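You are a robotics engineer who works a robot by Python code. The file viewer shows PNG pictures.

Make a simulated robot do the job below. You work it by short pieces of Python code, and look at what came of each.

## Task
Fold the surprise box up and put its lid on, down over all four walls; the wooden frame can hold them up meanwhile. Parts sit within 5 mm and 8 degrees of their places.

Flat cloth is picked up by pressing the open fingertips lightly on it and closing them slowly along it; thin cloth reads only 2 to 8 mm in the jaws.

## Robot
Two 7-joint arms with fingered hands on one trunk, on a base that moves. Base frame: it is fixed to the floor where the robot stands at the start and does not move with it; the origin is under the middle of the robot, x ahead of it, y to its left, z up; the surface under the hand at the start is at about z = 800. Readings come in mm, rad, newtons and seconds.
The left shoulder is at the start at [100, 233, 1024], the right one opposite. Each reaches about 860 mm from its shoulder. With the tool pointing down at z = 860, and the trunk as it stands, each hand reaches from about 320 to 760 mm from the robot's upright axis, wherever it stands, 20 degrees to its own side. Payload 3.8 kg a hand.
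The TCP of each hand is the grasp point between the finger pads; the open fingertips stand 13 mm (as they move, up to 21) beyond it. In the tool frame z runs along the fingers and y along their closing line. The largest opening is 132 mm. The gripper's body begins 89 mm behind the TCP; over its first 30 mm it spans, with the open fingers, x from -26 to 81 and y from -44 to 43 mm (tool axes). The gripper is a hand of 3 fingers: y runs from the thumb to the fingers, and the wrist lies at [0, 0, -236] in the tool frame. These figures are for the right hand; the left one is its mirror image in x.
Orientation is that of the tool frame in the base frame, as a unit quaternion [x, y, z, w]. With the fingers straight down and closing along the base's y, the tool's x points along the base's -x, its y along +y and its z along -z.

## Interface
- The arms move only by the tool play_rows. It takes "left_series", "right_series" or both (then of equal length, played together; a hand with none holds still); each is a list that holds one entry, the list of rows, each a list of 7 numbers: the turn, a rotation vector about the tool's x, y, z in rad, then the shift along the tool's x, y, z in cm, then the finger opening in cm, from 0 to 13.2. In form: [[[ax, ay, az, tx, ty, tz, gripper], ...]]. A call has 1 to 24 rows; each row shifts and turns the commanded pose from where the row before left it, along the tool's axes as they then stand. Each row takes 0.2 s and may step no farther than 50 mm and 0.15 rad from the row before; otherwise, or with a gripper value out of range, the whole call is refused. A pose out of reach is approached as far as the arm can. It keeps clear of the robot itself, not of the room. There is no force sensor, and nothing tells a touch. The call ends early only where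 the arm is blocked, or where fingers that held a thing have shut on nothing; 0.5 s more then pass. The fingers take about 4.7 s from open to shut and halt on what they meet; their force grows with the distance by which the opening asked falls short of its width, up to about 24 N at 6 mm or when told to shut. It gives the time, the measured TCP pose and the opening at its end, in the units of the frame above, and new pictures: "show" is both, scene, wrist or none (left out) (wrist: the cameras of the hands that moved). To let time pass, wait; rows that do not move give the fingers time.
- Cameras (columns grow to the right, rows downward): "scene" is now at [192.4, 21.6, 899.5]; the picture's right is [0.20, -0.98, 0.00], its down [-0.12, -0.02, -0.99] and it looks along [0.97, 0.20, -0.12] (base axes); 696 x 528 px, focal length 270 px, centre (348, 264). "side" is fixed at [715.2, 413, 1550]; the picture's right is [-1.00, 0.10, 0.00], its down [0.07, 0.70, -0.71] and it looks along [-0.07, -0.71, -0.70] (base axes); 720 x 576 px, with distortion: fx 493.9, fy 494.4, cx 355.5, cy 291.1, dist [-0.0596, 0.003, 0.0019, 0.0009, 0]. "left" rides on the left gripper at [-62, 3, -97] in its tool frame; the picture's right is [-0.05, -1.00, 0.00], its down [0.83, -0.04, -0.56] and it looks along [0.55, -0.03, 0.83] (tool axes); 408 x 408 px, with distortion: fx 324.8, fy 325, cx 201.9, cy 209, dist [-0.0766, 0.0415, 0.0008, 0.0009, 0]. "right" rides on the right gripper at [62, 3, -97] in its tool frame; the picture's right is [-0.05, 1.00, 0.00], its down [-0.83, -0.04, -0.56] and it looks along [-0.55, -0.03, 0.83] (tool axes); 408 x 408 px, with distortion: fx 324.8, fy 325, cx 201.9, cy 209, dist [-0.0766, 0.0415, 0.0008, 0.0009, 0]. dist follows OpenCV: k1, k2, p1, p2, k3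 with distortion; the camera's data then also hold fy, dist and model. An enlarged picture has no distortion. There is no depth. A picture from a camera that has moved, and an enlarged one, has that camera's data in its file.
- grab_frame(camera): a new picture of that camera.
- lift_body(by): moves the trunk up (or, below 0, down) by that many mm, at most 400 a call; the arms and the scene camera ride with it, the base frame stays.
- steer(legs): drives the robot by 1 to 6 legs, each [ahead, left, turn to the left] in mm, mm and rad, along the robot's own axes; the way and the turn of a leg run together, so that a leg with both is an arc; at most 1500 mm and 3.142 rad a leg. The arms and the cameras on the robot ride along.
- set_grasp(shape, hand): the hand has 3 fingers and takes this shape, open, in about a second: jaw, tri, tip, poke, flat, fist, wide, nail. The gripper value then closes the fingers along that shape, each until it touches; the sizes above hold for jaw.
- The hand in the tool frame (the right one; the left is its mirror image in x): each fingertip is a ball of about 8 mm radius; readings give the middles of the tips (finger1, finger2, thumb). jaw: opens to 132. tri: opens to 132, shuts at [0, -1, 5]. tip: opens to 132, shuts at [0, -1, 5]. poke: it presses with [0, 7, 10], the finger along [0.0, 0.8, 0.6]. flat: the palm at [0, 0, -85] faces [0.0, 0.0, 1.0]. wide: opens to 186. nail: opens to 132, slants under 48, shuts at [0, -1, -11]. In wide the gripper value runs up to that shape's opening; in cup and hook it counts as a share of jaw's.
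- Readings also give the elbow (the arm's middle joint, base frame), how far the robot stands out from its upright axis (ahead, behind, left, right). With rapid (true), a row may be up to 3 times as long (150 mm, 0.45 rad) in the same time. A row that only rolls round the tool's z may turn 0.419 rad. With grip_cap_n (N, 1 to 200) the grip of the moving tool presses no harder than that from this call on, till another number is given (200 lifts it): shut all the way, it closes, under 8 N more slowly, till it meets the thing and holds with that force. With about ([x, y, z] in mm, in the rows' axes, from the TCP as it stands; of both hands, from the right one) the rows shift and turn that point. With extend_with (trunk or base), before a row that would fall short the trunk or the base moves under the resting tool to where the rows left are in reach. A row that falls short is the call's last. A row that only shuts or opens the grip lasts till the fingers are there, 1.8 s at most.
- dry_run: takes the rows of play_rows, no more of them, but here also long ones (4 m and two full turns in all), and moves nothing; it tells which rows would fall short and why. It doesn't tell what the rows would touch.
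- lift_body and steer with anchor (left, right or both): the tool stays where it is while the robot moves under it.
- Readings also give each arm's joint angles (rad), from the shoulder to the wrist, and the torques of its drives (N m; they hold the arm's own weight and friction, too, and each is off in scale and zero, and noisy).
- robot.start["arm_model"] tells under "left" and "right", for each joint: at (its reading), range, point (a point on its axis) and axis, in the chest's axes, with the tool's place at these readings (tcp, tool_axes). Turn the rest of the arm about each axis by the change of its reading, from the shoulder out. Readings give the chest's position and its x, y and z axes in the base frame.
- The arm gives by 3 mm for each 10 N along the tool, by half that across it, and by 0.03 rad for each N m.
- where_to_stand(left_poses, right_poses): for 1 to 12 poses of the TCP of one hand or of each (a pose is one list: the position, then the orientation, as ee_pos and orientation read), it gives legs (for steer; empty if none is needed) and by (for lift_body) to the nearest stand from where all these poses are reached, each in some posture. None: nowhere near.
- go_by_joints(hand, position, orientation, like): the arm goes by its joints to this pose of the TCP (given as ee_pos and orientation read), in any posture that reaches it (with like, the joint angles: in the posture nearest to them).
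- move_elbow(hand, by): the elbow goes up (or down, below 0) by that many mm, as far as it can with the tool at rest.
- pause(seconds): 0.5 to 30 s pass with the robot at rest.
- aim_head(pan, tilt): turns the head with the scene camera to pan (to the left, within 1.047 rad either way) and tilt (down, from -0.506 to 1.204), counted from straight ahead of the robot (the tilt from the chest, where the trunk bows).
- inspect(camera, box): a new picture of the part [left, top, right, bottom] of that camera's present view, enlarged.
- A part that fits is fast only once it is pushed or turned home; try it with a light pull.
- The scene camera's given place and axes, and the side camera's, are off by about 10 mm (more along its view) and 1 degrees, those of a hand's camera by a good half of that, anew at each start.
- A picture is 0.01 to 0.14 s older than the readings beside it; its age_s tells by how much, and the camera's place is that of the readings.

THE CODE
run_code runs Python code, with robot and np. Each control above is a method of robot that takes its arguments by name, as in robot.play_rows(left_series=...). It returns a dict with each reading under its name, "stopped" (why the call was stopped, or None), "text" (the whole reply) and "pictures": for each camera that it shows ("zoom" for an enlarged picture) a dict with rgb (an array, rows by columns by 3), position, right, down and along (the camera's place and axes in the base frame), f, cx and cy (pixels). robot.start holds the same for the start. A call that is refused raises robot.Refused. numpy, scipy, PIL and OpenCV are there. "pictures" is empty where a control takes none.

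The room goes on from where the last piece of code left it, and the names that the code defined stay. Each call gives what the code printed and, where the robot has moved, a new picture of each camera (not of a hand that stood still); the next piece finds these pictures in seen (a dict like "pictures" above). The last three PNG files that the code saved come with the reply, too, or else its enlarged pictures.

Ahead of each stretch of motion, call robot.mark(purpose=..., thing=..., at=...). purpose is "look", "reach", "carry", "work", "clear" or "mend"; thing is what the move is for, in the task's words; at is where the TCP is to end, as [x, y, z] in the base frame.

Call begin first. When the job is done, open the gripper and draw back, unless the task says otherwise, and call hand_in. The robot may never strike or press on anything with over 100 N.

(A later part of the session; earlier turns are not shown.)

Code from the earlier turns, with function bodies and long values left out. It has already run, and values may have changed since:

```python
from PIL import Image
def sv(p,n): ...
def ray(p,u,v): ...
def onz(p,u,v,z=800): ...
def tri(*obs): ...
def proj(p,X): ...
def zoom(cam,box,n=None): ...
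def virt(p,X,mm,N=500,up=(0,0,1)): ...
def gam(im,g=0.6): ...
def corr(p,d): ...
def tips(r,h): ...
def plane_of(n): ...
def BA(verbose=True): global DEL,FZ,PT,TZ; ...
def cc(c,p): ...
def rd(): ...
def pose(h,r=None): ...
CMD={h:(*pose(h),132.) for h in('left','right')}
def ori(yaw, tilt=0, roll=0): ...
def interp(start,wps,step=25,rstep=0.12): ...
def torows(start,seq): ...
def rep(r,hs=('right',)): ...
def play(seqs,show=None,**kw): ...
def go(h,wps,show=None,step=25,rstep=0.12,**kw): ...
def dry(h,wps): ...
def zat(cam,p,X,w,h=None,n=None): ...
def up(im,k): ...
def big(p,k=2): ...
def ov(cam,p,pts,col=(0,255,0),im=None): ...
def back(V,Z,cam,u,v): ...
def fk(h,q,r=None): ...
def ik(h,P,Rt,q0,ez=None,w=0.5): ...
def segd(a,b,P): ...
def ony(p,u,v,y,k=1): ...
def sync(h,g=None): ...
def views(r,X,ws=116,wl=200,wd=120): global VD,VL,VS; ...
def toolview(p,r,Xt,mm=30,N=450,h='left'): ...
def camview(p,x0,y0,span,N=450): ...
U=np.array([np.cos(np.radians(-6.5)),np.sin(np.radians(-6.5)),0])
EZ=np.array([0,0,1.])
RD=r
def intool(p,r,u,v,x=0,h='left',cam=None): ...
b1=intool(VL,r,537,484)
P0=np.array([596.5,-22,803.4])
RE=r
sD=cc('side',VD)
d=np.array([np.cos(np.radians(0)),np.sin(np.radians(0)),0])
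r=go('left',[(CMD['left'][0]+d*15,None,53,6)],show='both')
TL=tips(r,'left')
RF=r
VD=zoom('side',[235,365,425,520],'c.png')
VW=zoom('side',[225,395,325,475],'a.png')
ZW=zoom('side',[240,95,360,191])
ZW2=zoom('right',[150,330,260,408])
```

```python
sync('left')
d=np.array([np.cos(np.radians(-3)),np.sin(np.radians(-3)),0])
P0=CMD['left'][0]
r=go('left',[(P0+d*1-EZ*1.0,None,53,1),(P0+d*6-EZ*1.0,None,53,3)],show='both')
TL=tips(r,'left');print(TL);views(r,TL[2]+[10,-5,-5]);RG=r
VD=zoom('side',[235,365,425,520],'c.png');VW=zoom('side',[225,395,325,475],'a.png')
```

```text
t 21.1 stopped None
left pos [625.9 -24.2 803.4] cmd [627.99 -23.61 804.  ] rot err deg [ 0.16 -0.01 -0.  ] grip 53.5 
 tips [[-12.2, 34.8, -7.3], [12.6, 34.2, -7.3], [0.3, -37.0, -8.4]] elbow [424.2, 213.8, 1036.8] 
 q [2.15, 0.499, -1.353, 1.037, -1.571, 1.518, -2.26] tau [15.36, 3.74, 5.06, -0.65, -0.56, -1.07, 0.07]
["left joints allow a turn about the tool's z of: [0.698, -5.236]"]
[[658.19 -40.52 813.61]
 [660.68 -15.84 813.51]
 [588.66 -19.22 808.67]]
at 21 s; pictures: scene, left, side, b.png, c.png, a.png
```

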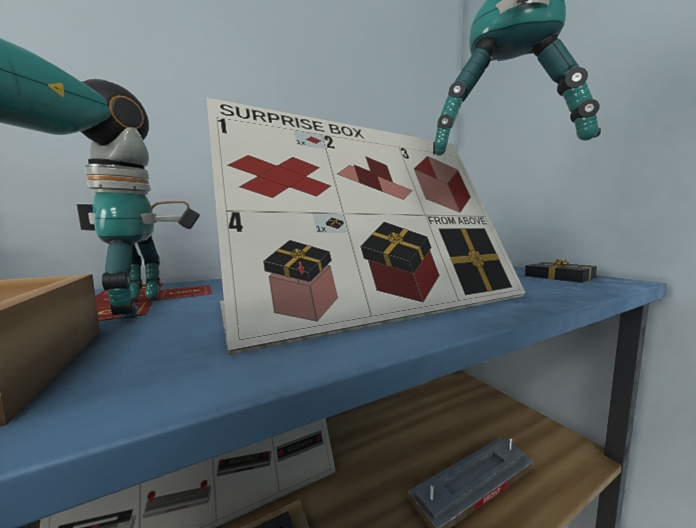

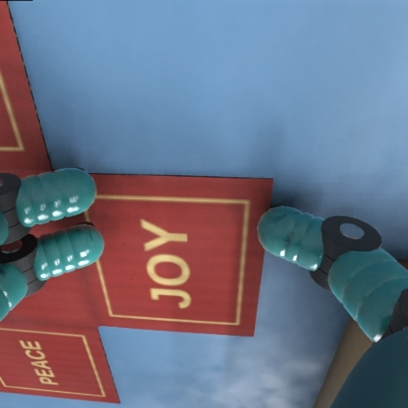

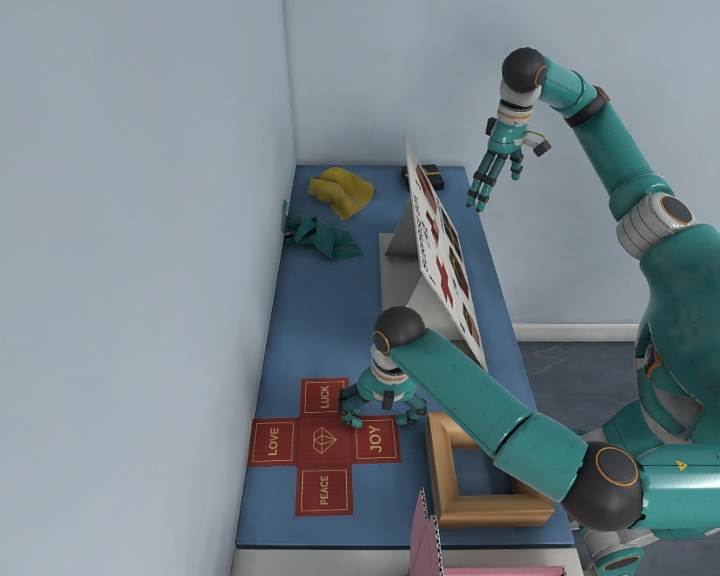

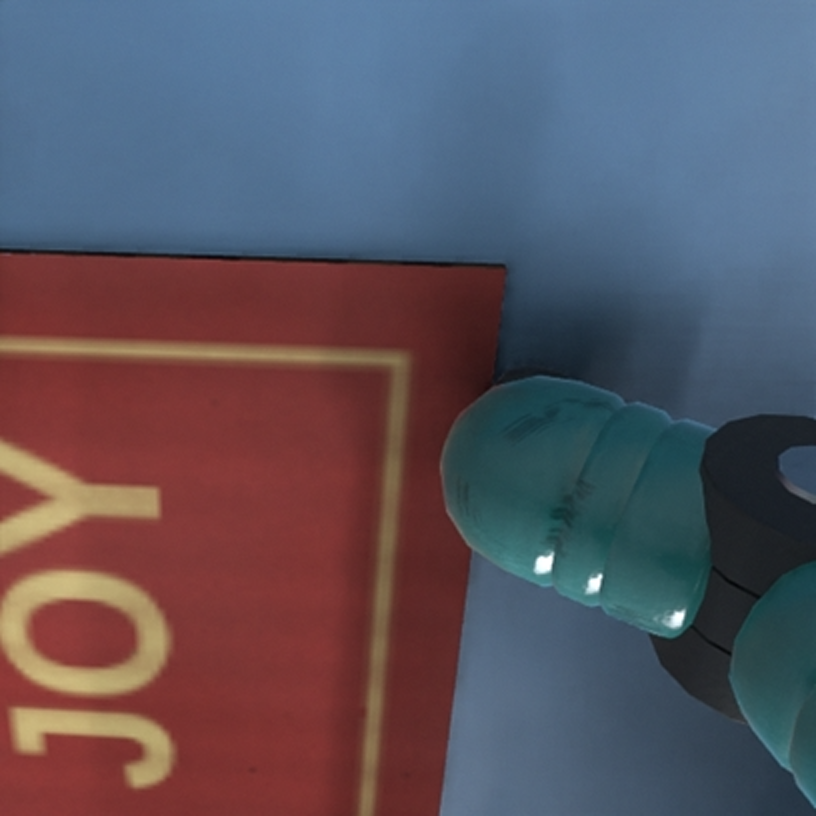

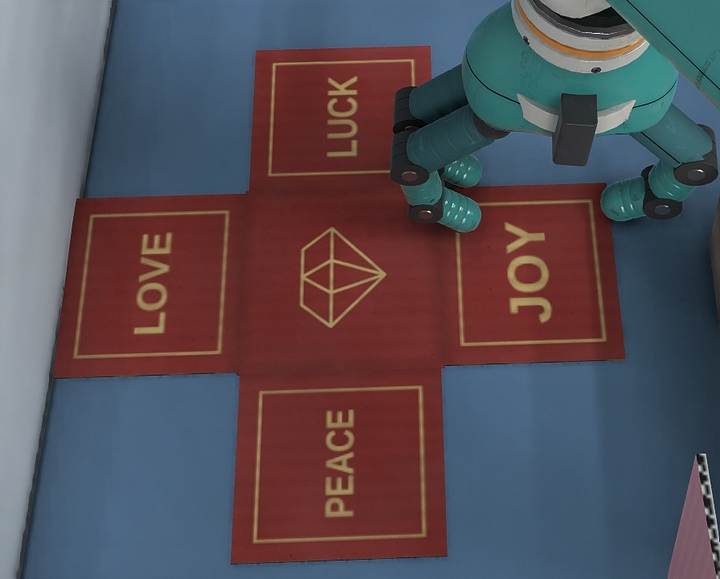

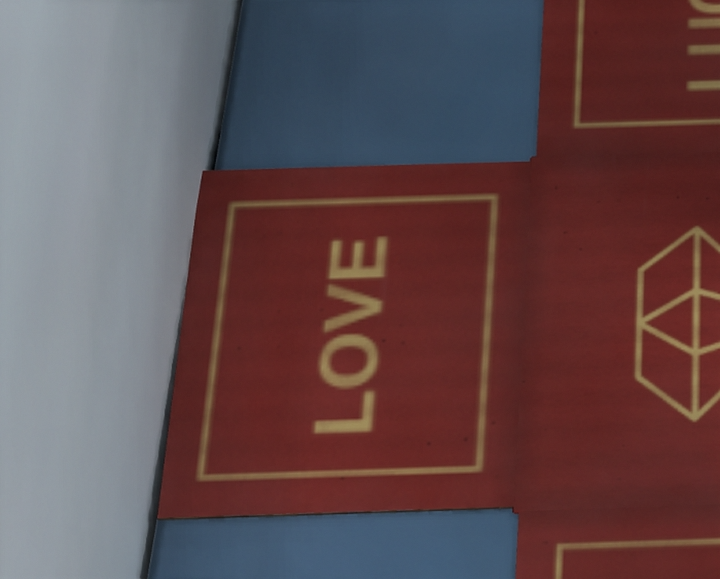

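```python
for n,x in(('RD',RD),('RE',RE),('RF',RF),('RG',RG)): print(n,fk('left',x['left_joint angles'],x)[0],x['left_ee_pos'],x['chest position'])
e0=onz(cc('left',VL),506,266,TZ+.8);e1=onz(cc('left',VL),442,814,TZ+.8);print(e0,e1)
bnow=intool(VL,RG,547,480);print('ball',bnow,'defl',bnow-b1)
ev=(e1-e0)/np.linalg.norm(e1-e0);U=np.array([ev[1],-ev[0],0]);W=ev;YAW=np.degrees(np.arctan2(U[1],U[0]));print(YAW)
P,R=pose('left');bw=P+R.apply(bnow);E=e0+W*((bw-e0)@W);E[2]=TZ+0.4
Nt=R.inv().apply(E-P)-(bnow-b1);print('E',E,'Nt',Nt,'from side',(bw-e0)@W)
LW=79.7;H=E+U*LW
def arc(beta,tau,inter,yaw=None,side=0,g=53):
    b=np.radians(beta);Rr=ori(YAW if yaw is None else yaw,tau)
    return (H+(LW-inter)*(-U*np.cos(b)+EZ*np.sin(b))+W*side-Rr.apply(Nt),Rr,g)
v=P+R.apply(Nt);print('virtual nail now: inter',(v-E)@U,'dz',v[2]-E[2])
```

```text
RD [597.98 -23.28 812.74] [598.7, -23.5, 813.2] [52.8, -0.1, 1014.1]
RE [606.46 -24.69 804.12] [607.5, -24.6, 803.0] [52.2, -0.1, 1014.2]
RF [621.55 -23.48 805.01] [622.0, -23.3, 805.0] [52.5, -0.1, 1014.1]
RG [625.56 -24.84 803.39] [625.9, -24.2, 803.4] [51.8, -0.2, 1013.4]
[589.74 -36.72 800.63] [593.77  35.12 800.63]
ball [  0.   -39.51  -8.29] defl [ 0.   -2.53  0.15]
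-3.2108190402953554
E [590.71 -19.46 800.23] Nt [  0.33 -33.12   0.04] from side 17.283688853665367
virtual nail now: inter 2.5015726002118415 dz 0.3617425819414848
at 21 s; pictures: none, as the robot has not moved
```

```python
sync('left')
robot.mark(purpose='work',thing='surprise box (raise its near wall with the thumb nail)',at=[round(float(x)) for x in arc(75,42,3)[0]])
seq=[arc(b,t,3.2,y) for b,t,y in[(1.5,5.5,-7),(4,6.5,-6.7),(8,8,-6.2),(13,10,-5.6),(19,13,-5),(26,17,-4.4)]]
r=play({'left':seq},show='both');RH=r
TL=tips(r,'left');print(TL);views(r,TL[2]+[10,-5,-5],ws=140,wd=200)
```

```text
t 22.7 stopped None
left pos [636.2 -23.4 841.6] cmd [633.18 -22.83 843.48] rot err deg [-0.33  0.1  -0.04] grip 53.7 
 tips [[-12.2, 34.8, -7.3], [12.6, 34.2, -7.3], [0.0, -32.4, -8.7]] elbow [420.8, 245.3, 1061.0] 
 q [2.199, 0.609, -1.374, 1.293, -1.71, 1.44, -2.033] tau [16.29, 4.83, 6.86, -0.75, -0.29, -0.35, 0.12]
["left joints allow a turn about the tool's z of: [0.873, -5.061]"]
[[666.23 -37.94 858.92]
 [667.53 -13.16 858.78]
 [602.78 -20.87 840.25]]
at 23 s; pictures: scene, left, side, a.png, b.png, c.png
```

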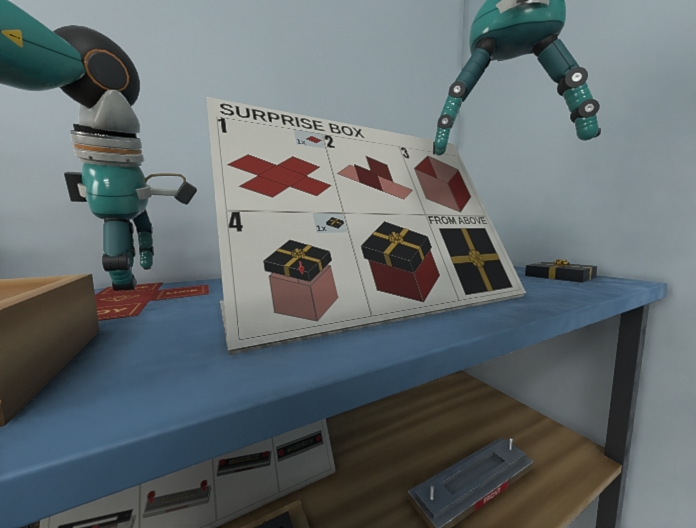

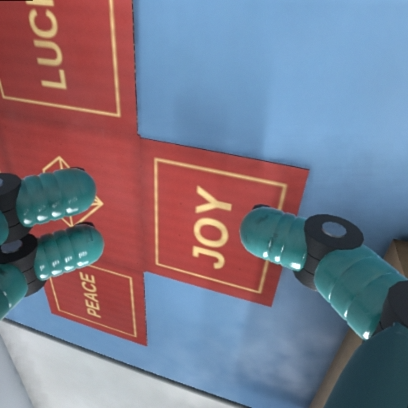

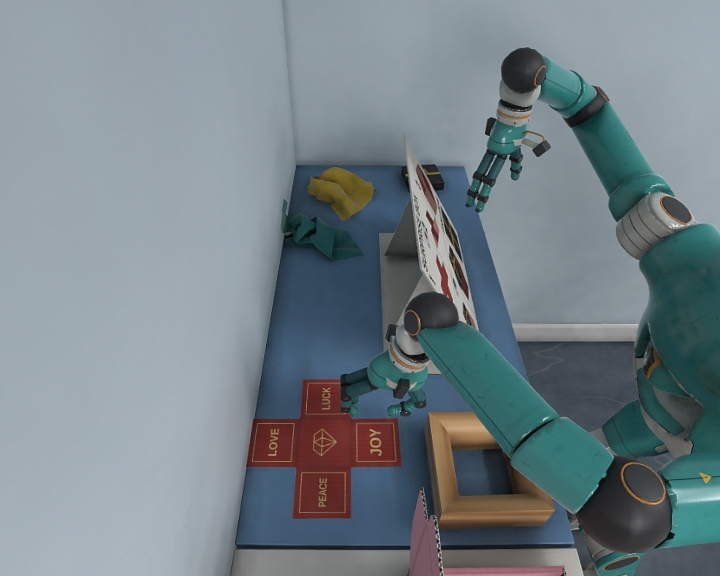

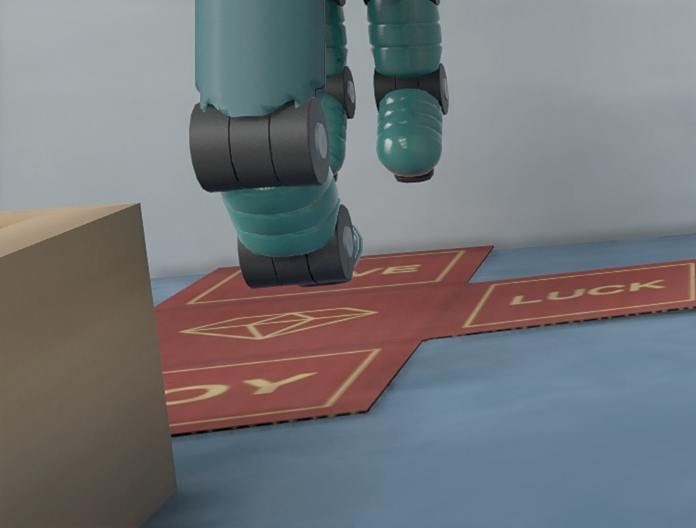

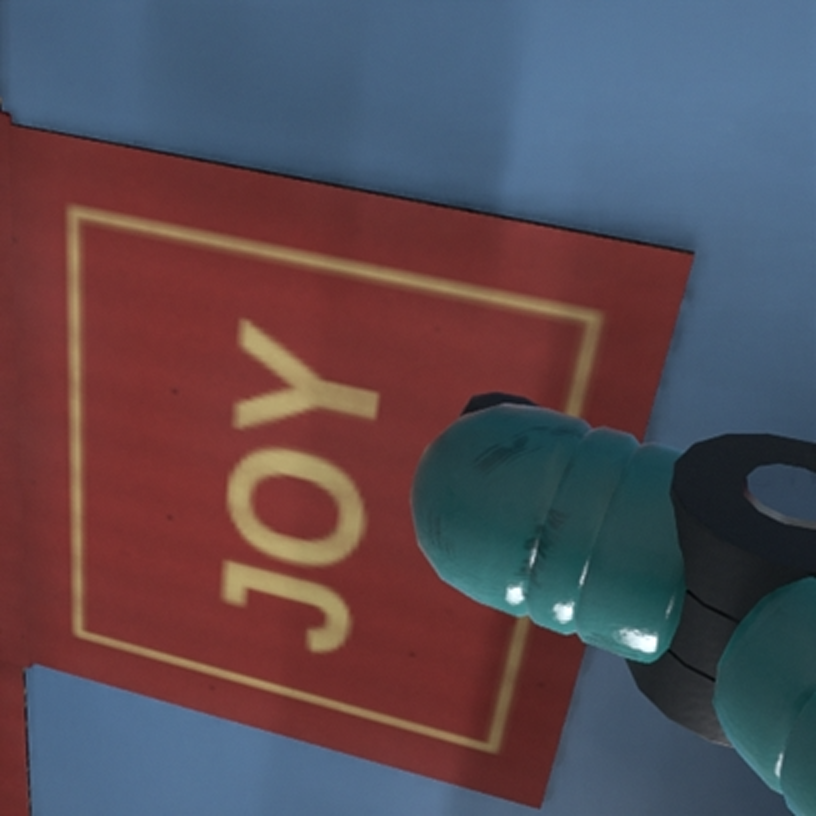

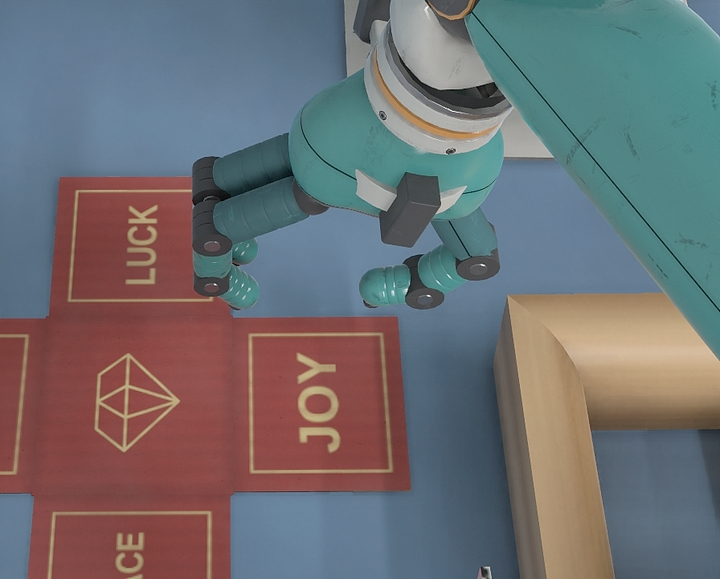

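```python
e0=onz(cc('left',VL),693,254,TZ+.8);e1=onz(cc('left',VL),542,808,TZ+.8);h0=onz(cc('left',VL),12,125,TZ+.8);h1=onz(cc('left',VL),34,663,TZ+.8);print(e0,e1,h0,h1)
print([onz(cc('side',VD),*c,TZ+.8) for c in[(398,317),(412,490),(232,492),(33,494)]],tri((cc('scene',VS),368,410),(cc('left',VL),693,254)))
bfree=intool(VL,RH,517,508);k2=intool(RH['pictures']['left'],RH,334,229,-10.3);print(bfree,k2,np.degrees(np.arctan2(bfree[2]-k2[2],bfree[1]-k2[1])))
for n,x,kp,bp in(('RD',RD,(347,227),(277,231)),('RE',RE,(349,230),(280,232)),('RF',RF,(345,229),(277,231)),('RG',RG,(351,231),(283,231)),('RH',RH,(334,229),(265,233))):
    k=intool(x['pictures']['left'],x,*kp,-10.3);b=intool(x['pictures']['left'],x,*bp);print(n,k,b,np.degrees(np.arctan2(b[2]-k[2],b[1]-k[1])))
    P,R=pose('left',x);print('   cam in tool',R.inv().apply(x['pictures']['left']['position']-P))
Image.fromarray(np.hstack([up(x['pictures']['left']['rgb'][170:330,230:408],2) for x in(RD,RE,RF,RG,RH)])).save('a.png')
VD=zoom('side',[235,365,425,520],'c.png')
```

```text
[588.66 -28.75 800.63] [596.19  59.92 800.63] [668.03 -36.2  800.63] [675.82  52.06 800.63]
[array([590.67, -28.82, 800.63]), array([598.25,  58.4 , 800.63]), array([678.73,  51.64, 800.63]), array([767.46,  44.09, 800.63])] (array([588.69, -28.72, 801.2 ]), [0.3, 0.3])
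[  0.   -33.63  -9.36] [-10.3  -51.93 -19.81] 29.72736807147379
RD [-10.3  -55.75 -18.31] [  0.   -37.12  -7.94] 29.108860209875154
   cam in tool [-62.15   2.25 -96.52]
RE [-10.3  -54.62 -21.54] [  0.   -37.   -10.08] 33.03807156775701
   cam in tool [-62.37   3.24 -97.61]
RF [-10.3  -55.54 -18.78] [  0.   -37.79  -7.26] 32.98660101479853
   cam in tool [-62.85   1.9  -96.49]
RG [-10.3  -56.62 -20.41] [  0.   -39.49  -7.8 ] 36.34477805167138
   cam in tool [-62.87   2.5  -97.22]
RH [-10.3  -51.93 -19.81] [  0.   -33.31  -9.58] 28.80716860432149
   cam in tool [-62.7    1.77 -97.08]
at 23 s; pictures: a.png, c.png
```

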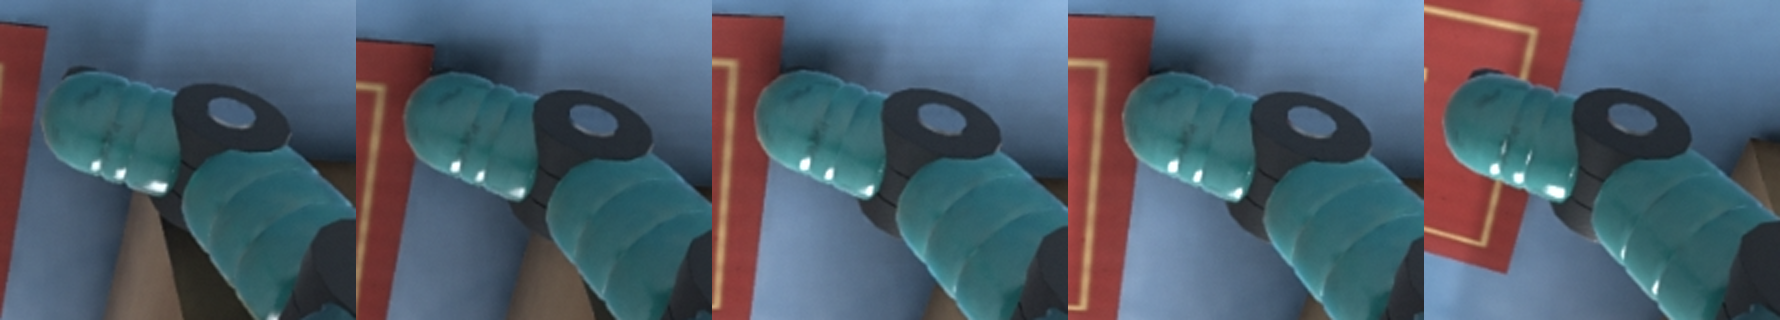

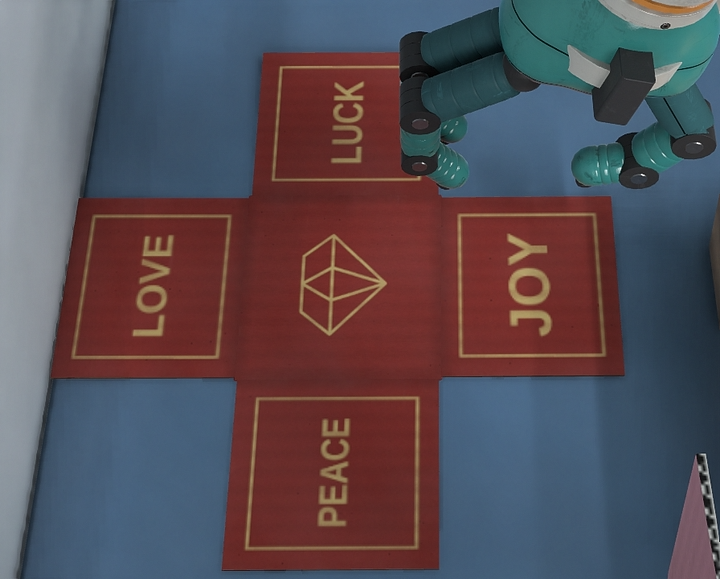

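```python
YAW=-5.0;U=np.array([np.cos(np.radians(YAW)),np.sin(np.radians(YAW)),0]);W=np.array([-U[1],U[0],0])
E=np.array([589.2,-28.8,TZ+0.4])+W*12.5;H=E+U*LW
Nt=np.array([0,-31.7+5.8,-11.8+10.3-0.4])
sync('left')
robot.mark(purpose='mend',thing='surprise box (set the nail before its edge again)',at=[round(float(x)) for x in arc(0,4.5,-6)[0]])
def flat(dx,dz,tau,g=44):
    Rr=ori(YAW,tau);return (E+U*dx+EZ*dz-Rr.apply(Nt),Rr,g)
r=go('left',[(*flat(-6,8,6),3),(*flat(-6,0,4.5),2),(*flat(-5.5,-2.8,4.5),2)],show='both');RI=r
TL=tips(r,'left');print(TL);views(r,TL[2]+[10,-5,-5],wd=100)
```

```text
t 24.3 stopped None
left pos [609.7 -16.6 799.1] cmd [610.68 -18.13 797.57] rot err deg [ 0.05  0.28 -0.12] grip 42.9 
 tips [[-12.2, 29.9, -10.6], [12.0, 30.2, -11.1], [-0.3, -31.5, -11.8]] elbow [424.8, 231.0, 1036.0] 
 q [2.136, 0.552, -1.358, 1.159, -1.573, 1.522, -2.152] tau [16.14, 3.91, 6.43, -0.6, -0.13, -0.15, 0.02]
["left joints allow a turn about the tool's z of: [0.698, -5.061]"]
[[637.55 -31.27 811.93]
 [639.85  -7.18 812.57]
 [577.47 -14.21 808.42]]
at 24 s; pictures: scene, left, side, a.png, b.png, c.png
```

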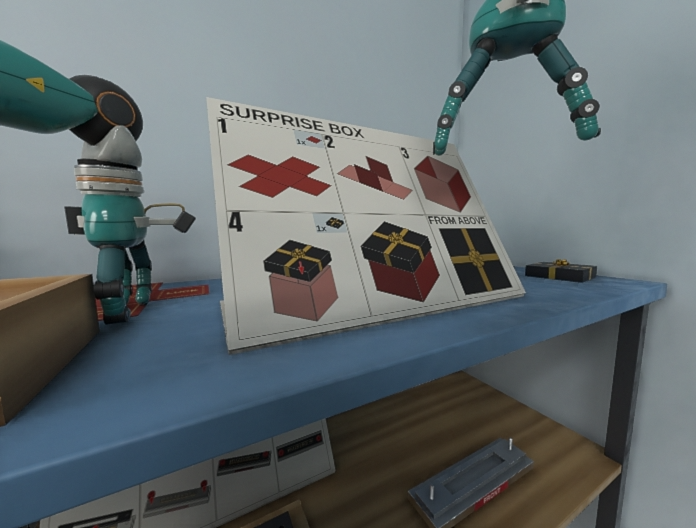

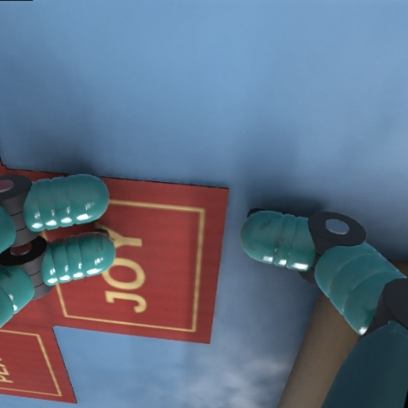

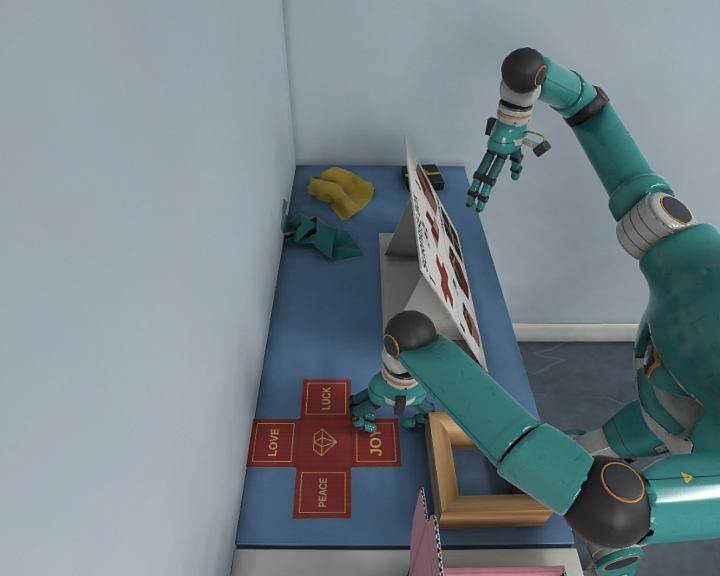

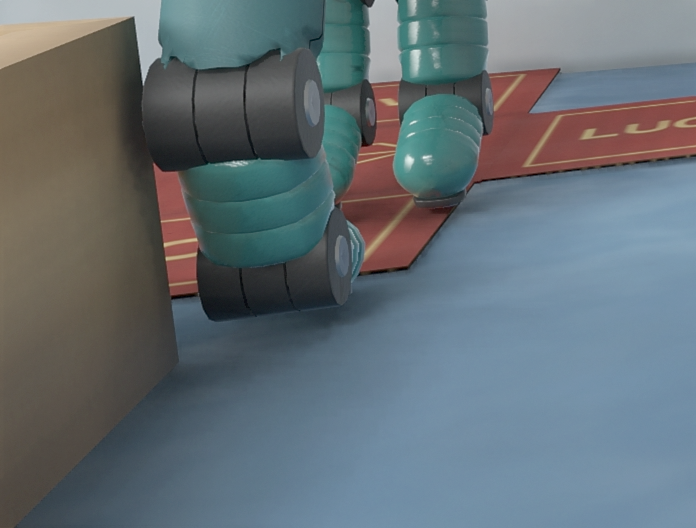

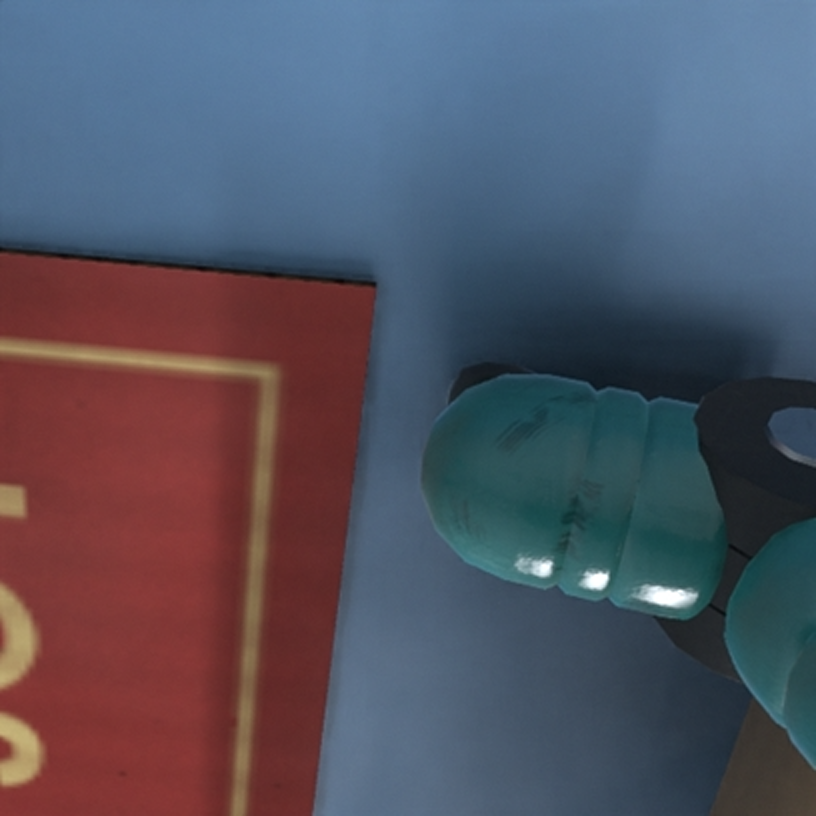

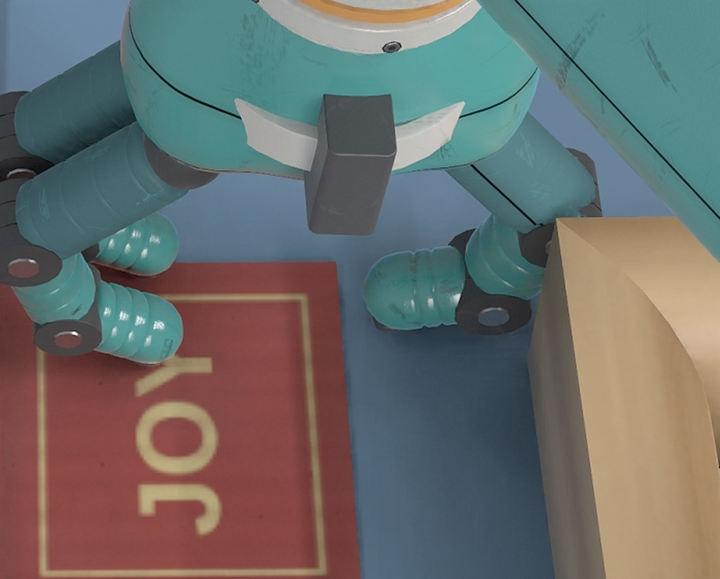

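```python
robot.mark(purpose='work',thing='surprise box (pry its near wall up with the thumb nail)',at=[round(float(x)) for x in flat(5,-3.8,19.5)[0]])
E=E-W*1.0;H=E+U*LW
r=go('left',[(*flat(-4,-5.2,4.5),2),(*flat(4.5,-5.2,4.5),5),(*flat(5,-5.2,12),5),(*flat(5,-3.8,19.5),4)],show='both');RJ=r
TL=tips(r,'left');print(TL);views(r,TL[2]+[10,-5,-5],wd=100)
```

```text
t 28.0 stopped None
left pos [617.4 -20.9 810.7] cmd [620.14 -19.96 803.28] rot err deg [ 0.52 -0.05 -0.08] grip 42.4 
 tips [[-12.2, 29.9, -10.6], [12.0, 30.2, -11.1], [0.0, -30.7, -11.4]] elbow [424.5, 260.3, 1048.8] 
 q [2.162, 0.649, -1.426, 1.438, -1.766, 1.372, -1.93] tau [12.05, 3.77, 4.43, -0.48, -0.29, -0.27, 0.11]
["left joints allow a turn about the tool's z of: [1.047, -5.411]"]
[[641.09 -35.17 830.47]
 [643.29 -11.07 831.  ]
 [584.78 -18.08 811.49]]
at 28 s; pictures: scene, left, side, a.png, b.png, c.png
```

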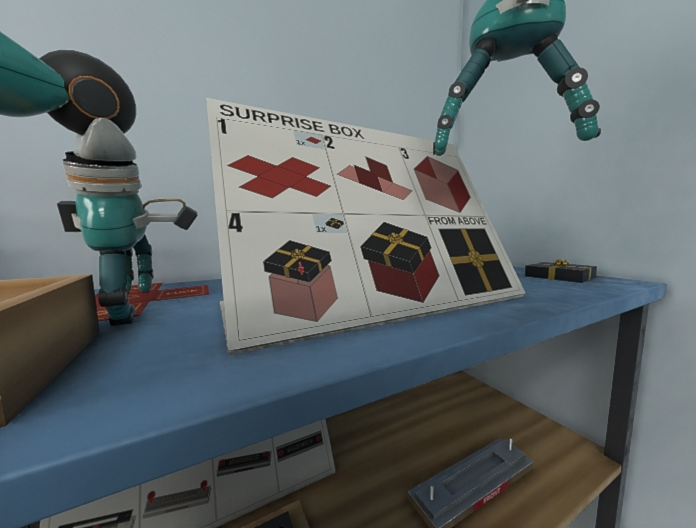

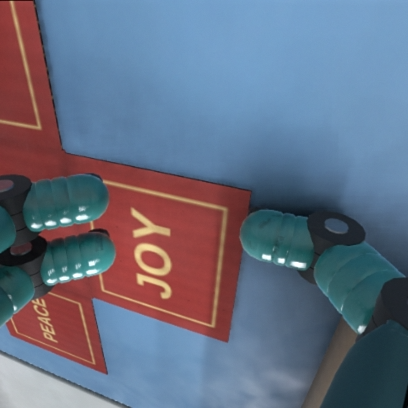

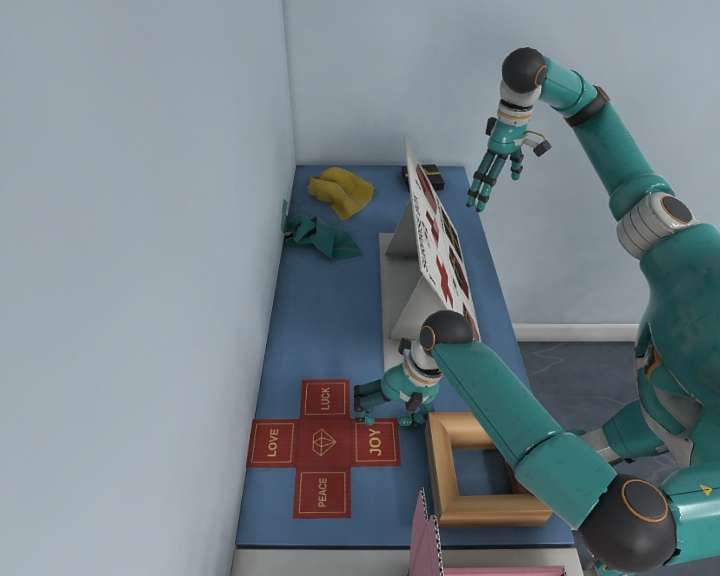

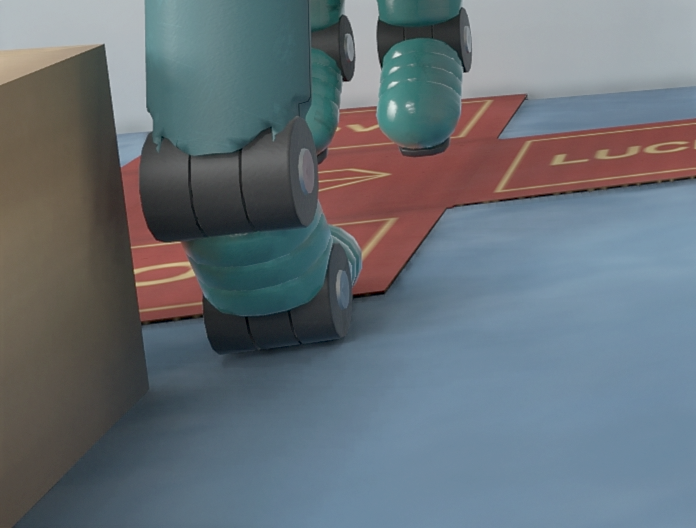

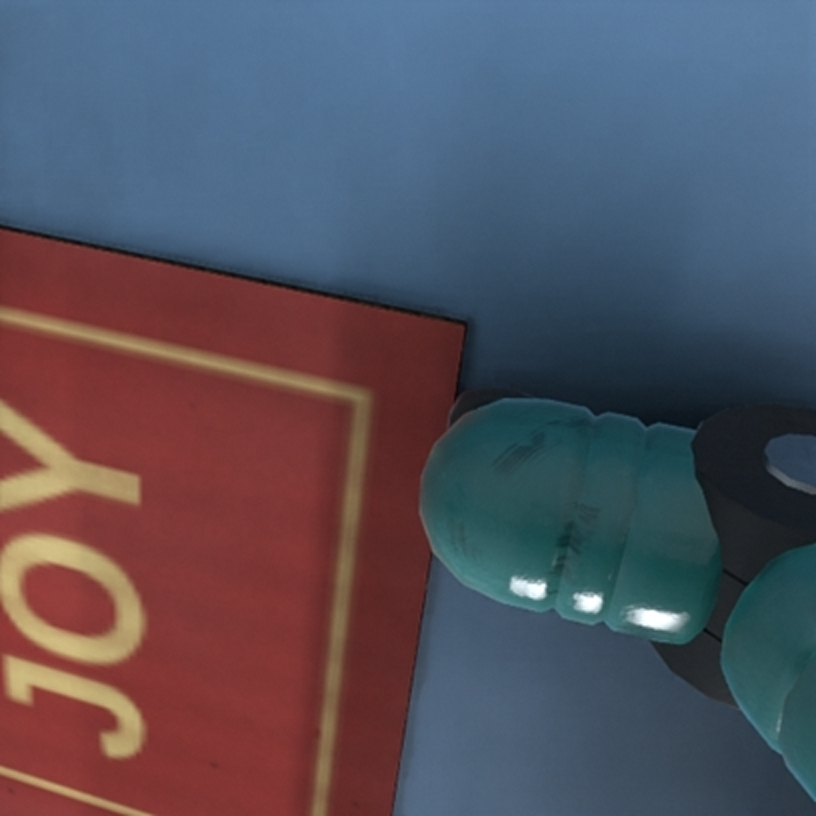

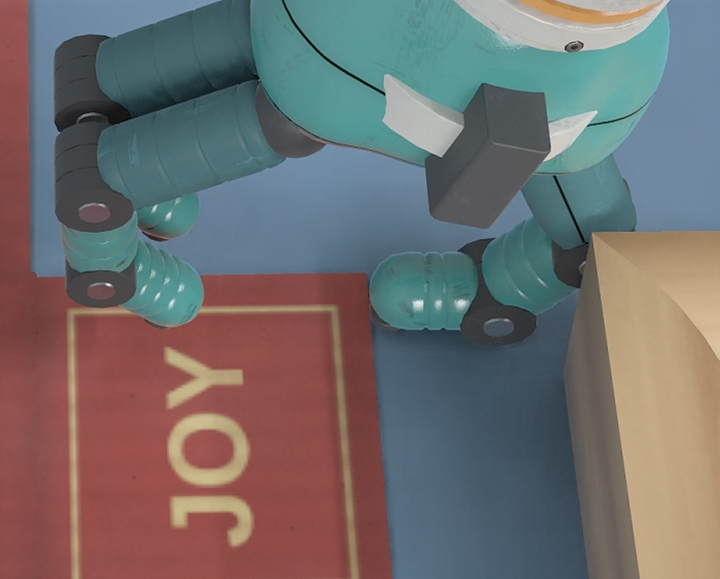

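```python
print('corner',tri((cc('scene',VS),384,291),(cc('left',VL),466,324)),tri((cc('scene',VS),384,291),(cc('side',VD),367,273)))
print('knuckle',tri((cc('scene',VS),343,289),(cc('left',r['pictures']['left']),337,226)))
print('nail',[onz(cc('left',VL),460,393,z) for z in(801,803,805)])
Zn=big(zoom('left',[220,175,290,245]));Image.fromarray(gam(Zn['rgb'],0.55)).save('a.png')
print(fk('left',r['left_joint angles'])[0],r['chest position'])
```

```text
corner (array([590.61, -29.18, 801.04]), [0.0, 0.0]) (array([591.92, -29.45, 800.92]), [0.4, 0.4])
knuckle (array([561.22, -25.65, 809.76]), [0.1, 0.1])
nail [array([590.81, -21.98, 801.  ]), array([590.46, -23.21, 803.  ]), array([590.12, -24.45, 805.  ])]
[616.61 -19.81 808.17] [51.7, 0.4, 1013.6]
at 28 s; pictures: a.png
```

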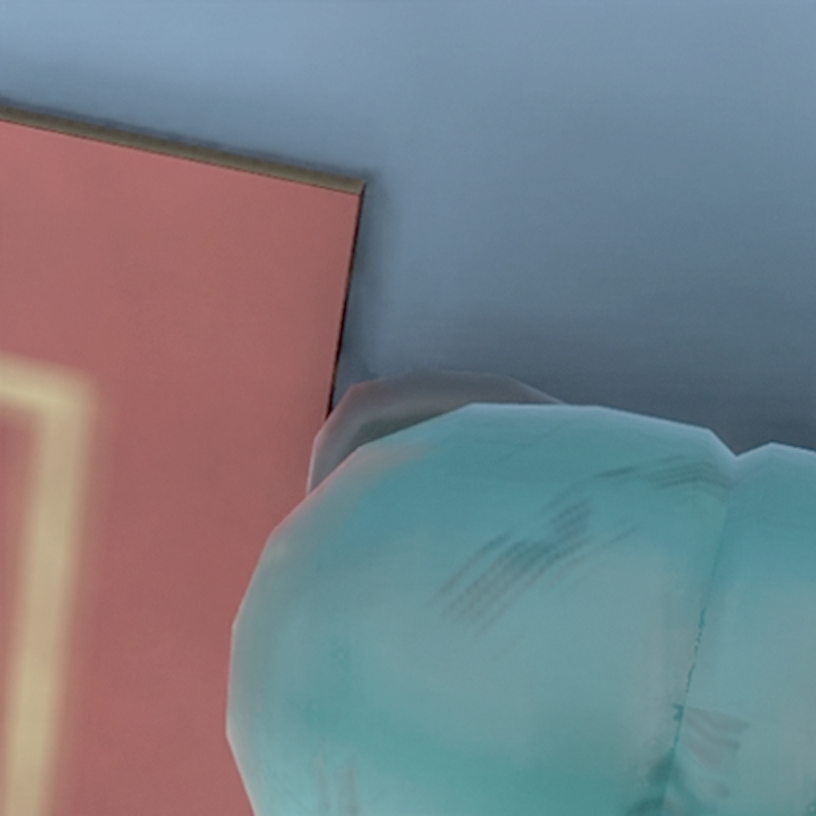

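```python
robot.mark(purpose='mend',thing='surprise box (bring the nail to bear on its edge)',at=[round(float(x)) for x in flat(9,-5,4)[0]])
r=go('left',[(*flat(0,-2.5,7),3),(*flat(1,-5,4),2),(*flat(9,-5,4),5)],show='both');RK=r
TL=tips(r,'left');print(TL);views(r,TL[2]+[10,-5,-5],wd=100,wl=140)
print(fk('left',r['left_joint angles'])[0])
```

```text
t 30.2 stopped None
left pos [621.4 -19.6 799. ] cmd [625.04 -20.39 795.14] rot err deg [ 0.51 -0.09  0.03] grip 46.5 
 tips [[-12.2, 29.9, -10.6], [12.0, 30.2, -11.1], [-0.7, -33.4, -12.2]] elbow [425.5, 216.5, 1035.1] 
 q [2.152, 0.508, -1.381, 1.044, -1.539, 1.513, -2.224] tau [14.32, 4.91, 4.07, -1.92, -1.29, -1.15, 0.03]
["left joints allow a turn about the tool's z of: [0.698, -5.236]"]
[[649.42 -34.29 811.42]
 [651.81 -10.21 811.9 ]
 [587.39 -17.29 809.14]]
[621.15 -19.62 797.68]
at 30 s; pictures: scene, left, side, a.png, b.png, c.png
```

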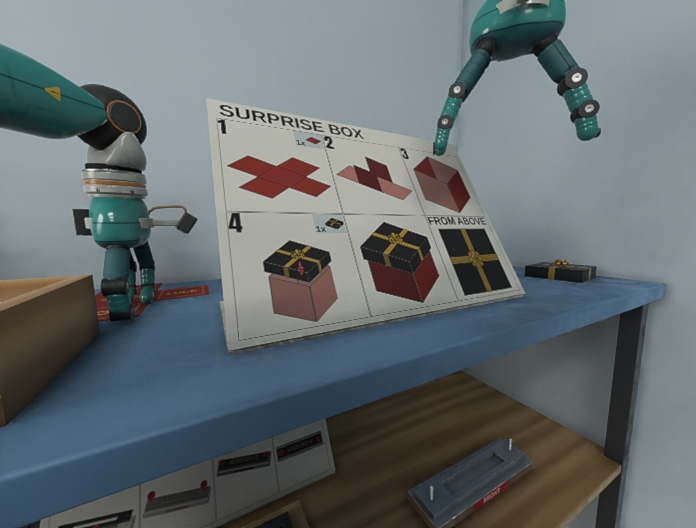

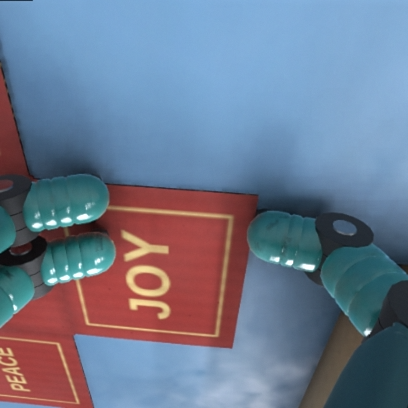

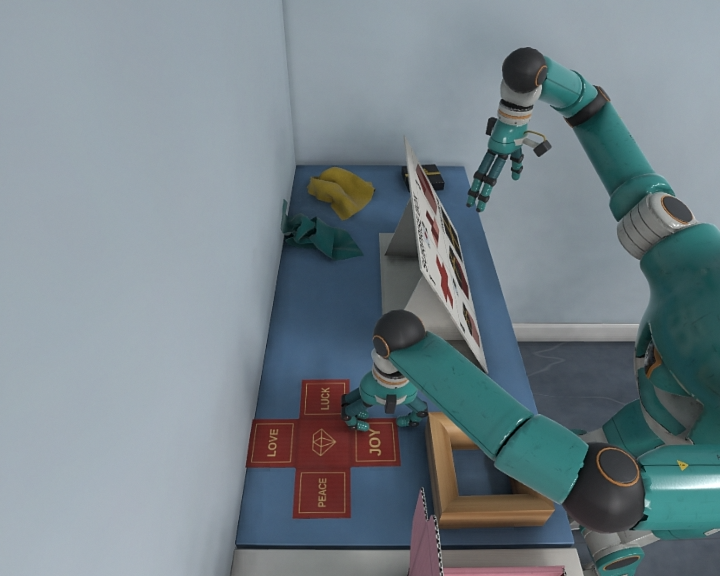

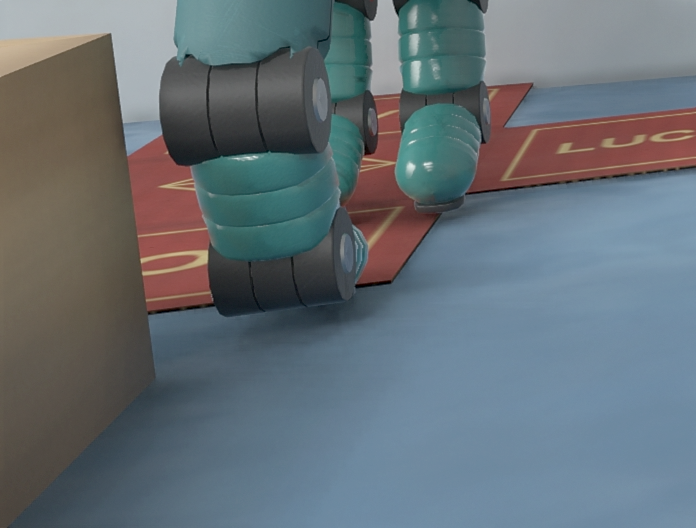

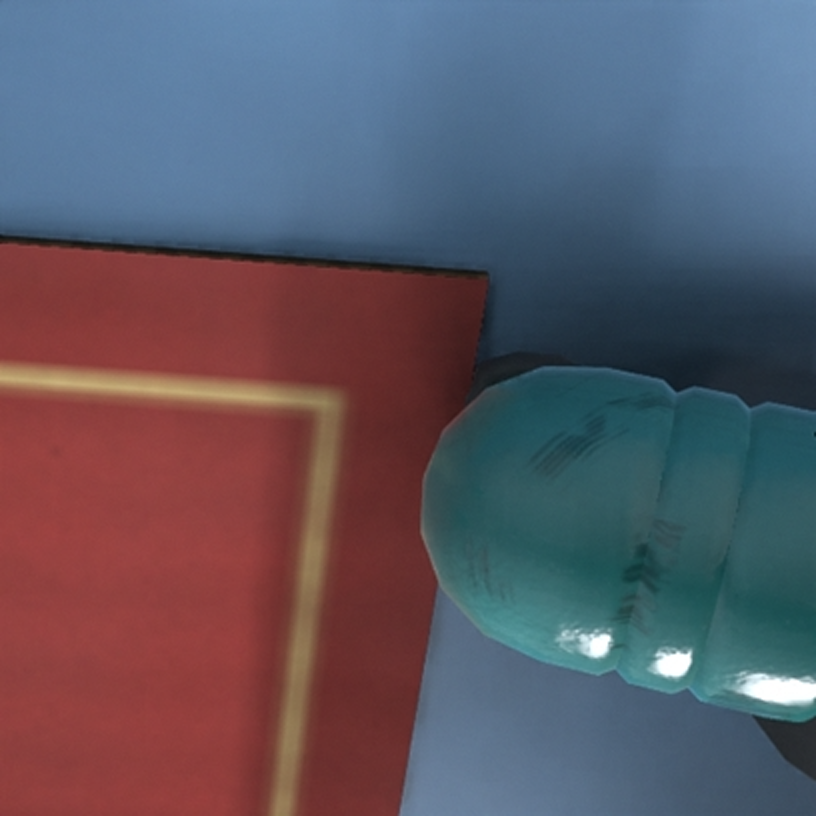

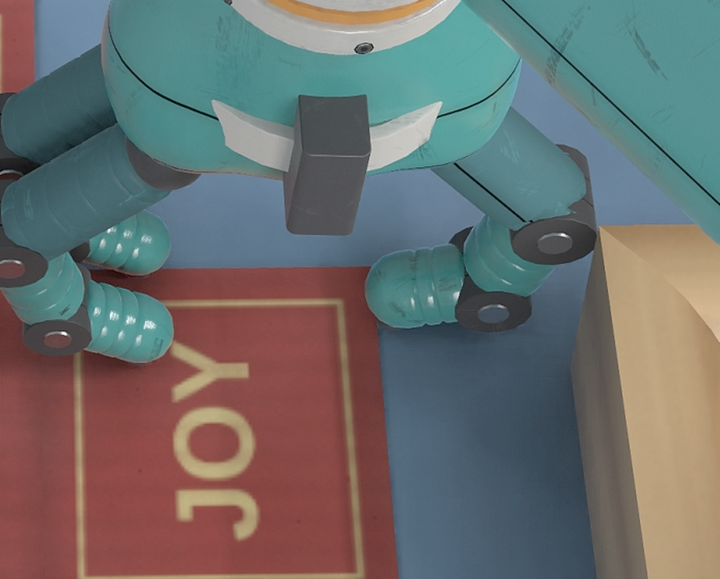

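```python
cK=tri((cc('scene',VS),390,281),(cc('left',VL),487,277));print('corner before',cK);VSK=VS
robot.mark(purpose='work',thing='surprise box (pry its near wall up with the thumb nail)',at=[round(float(x)) for x in flat(9,-2.5,17)[0]])
r=go('left',[(*flat(9,-5,10),4),(*flat(9,-2.5,17),4)],show='both');RL=r
TL=tips(r,'left');print(TL);views(r,TL[2]+[10,-5,-5],wd=100,wl=140)
print(fk('left',r['left_joint angles'])[0])
```

```text
corner before (array([592.58, -29.07, 800.26]), [0.1, 0.1])
t 32.3 stopped None
left pos [618.3 -20.9 806.7] cmd [624.4  -20.34 803.48] rot err deg [ 1.21 -0.17  0.3 ] grip 42.6 
 tips [[-12.2, 29.9, -10.6], [12.0, 30.2, -11.1], [-0.2, -30.6, -11.7]] elbow [421.4, 252.4, 1050.1] 
 q [2.159, 0.627, -1.415, 1.368, -1.714, 1.389, -1.995] tau [15.38, 5.45, 5.87, -2.1, -1.55, -1.35, 0.11]
["left joints allow a turn about the tool's z of: [0.873, -5.061]"]
[[642.94 -35.43 825.05]
 [645.34 -11.35 825.58]
 [585.79 -18.06 809.63]]
[618.59 -20.38 805.91]
at 32 s; pictures: scene, left, side, a.png, b.png, c.png
```

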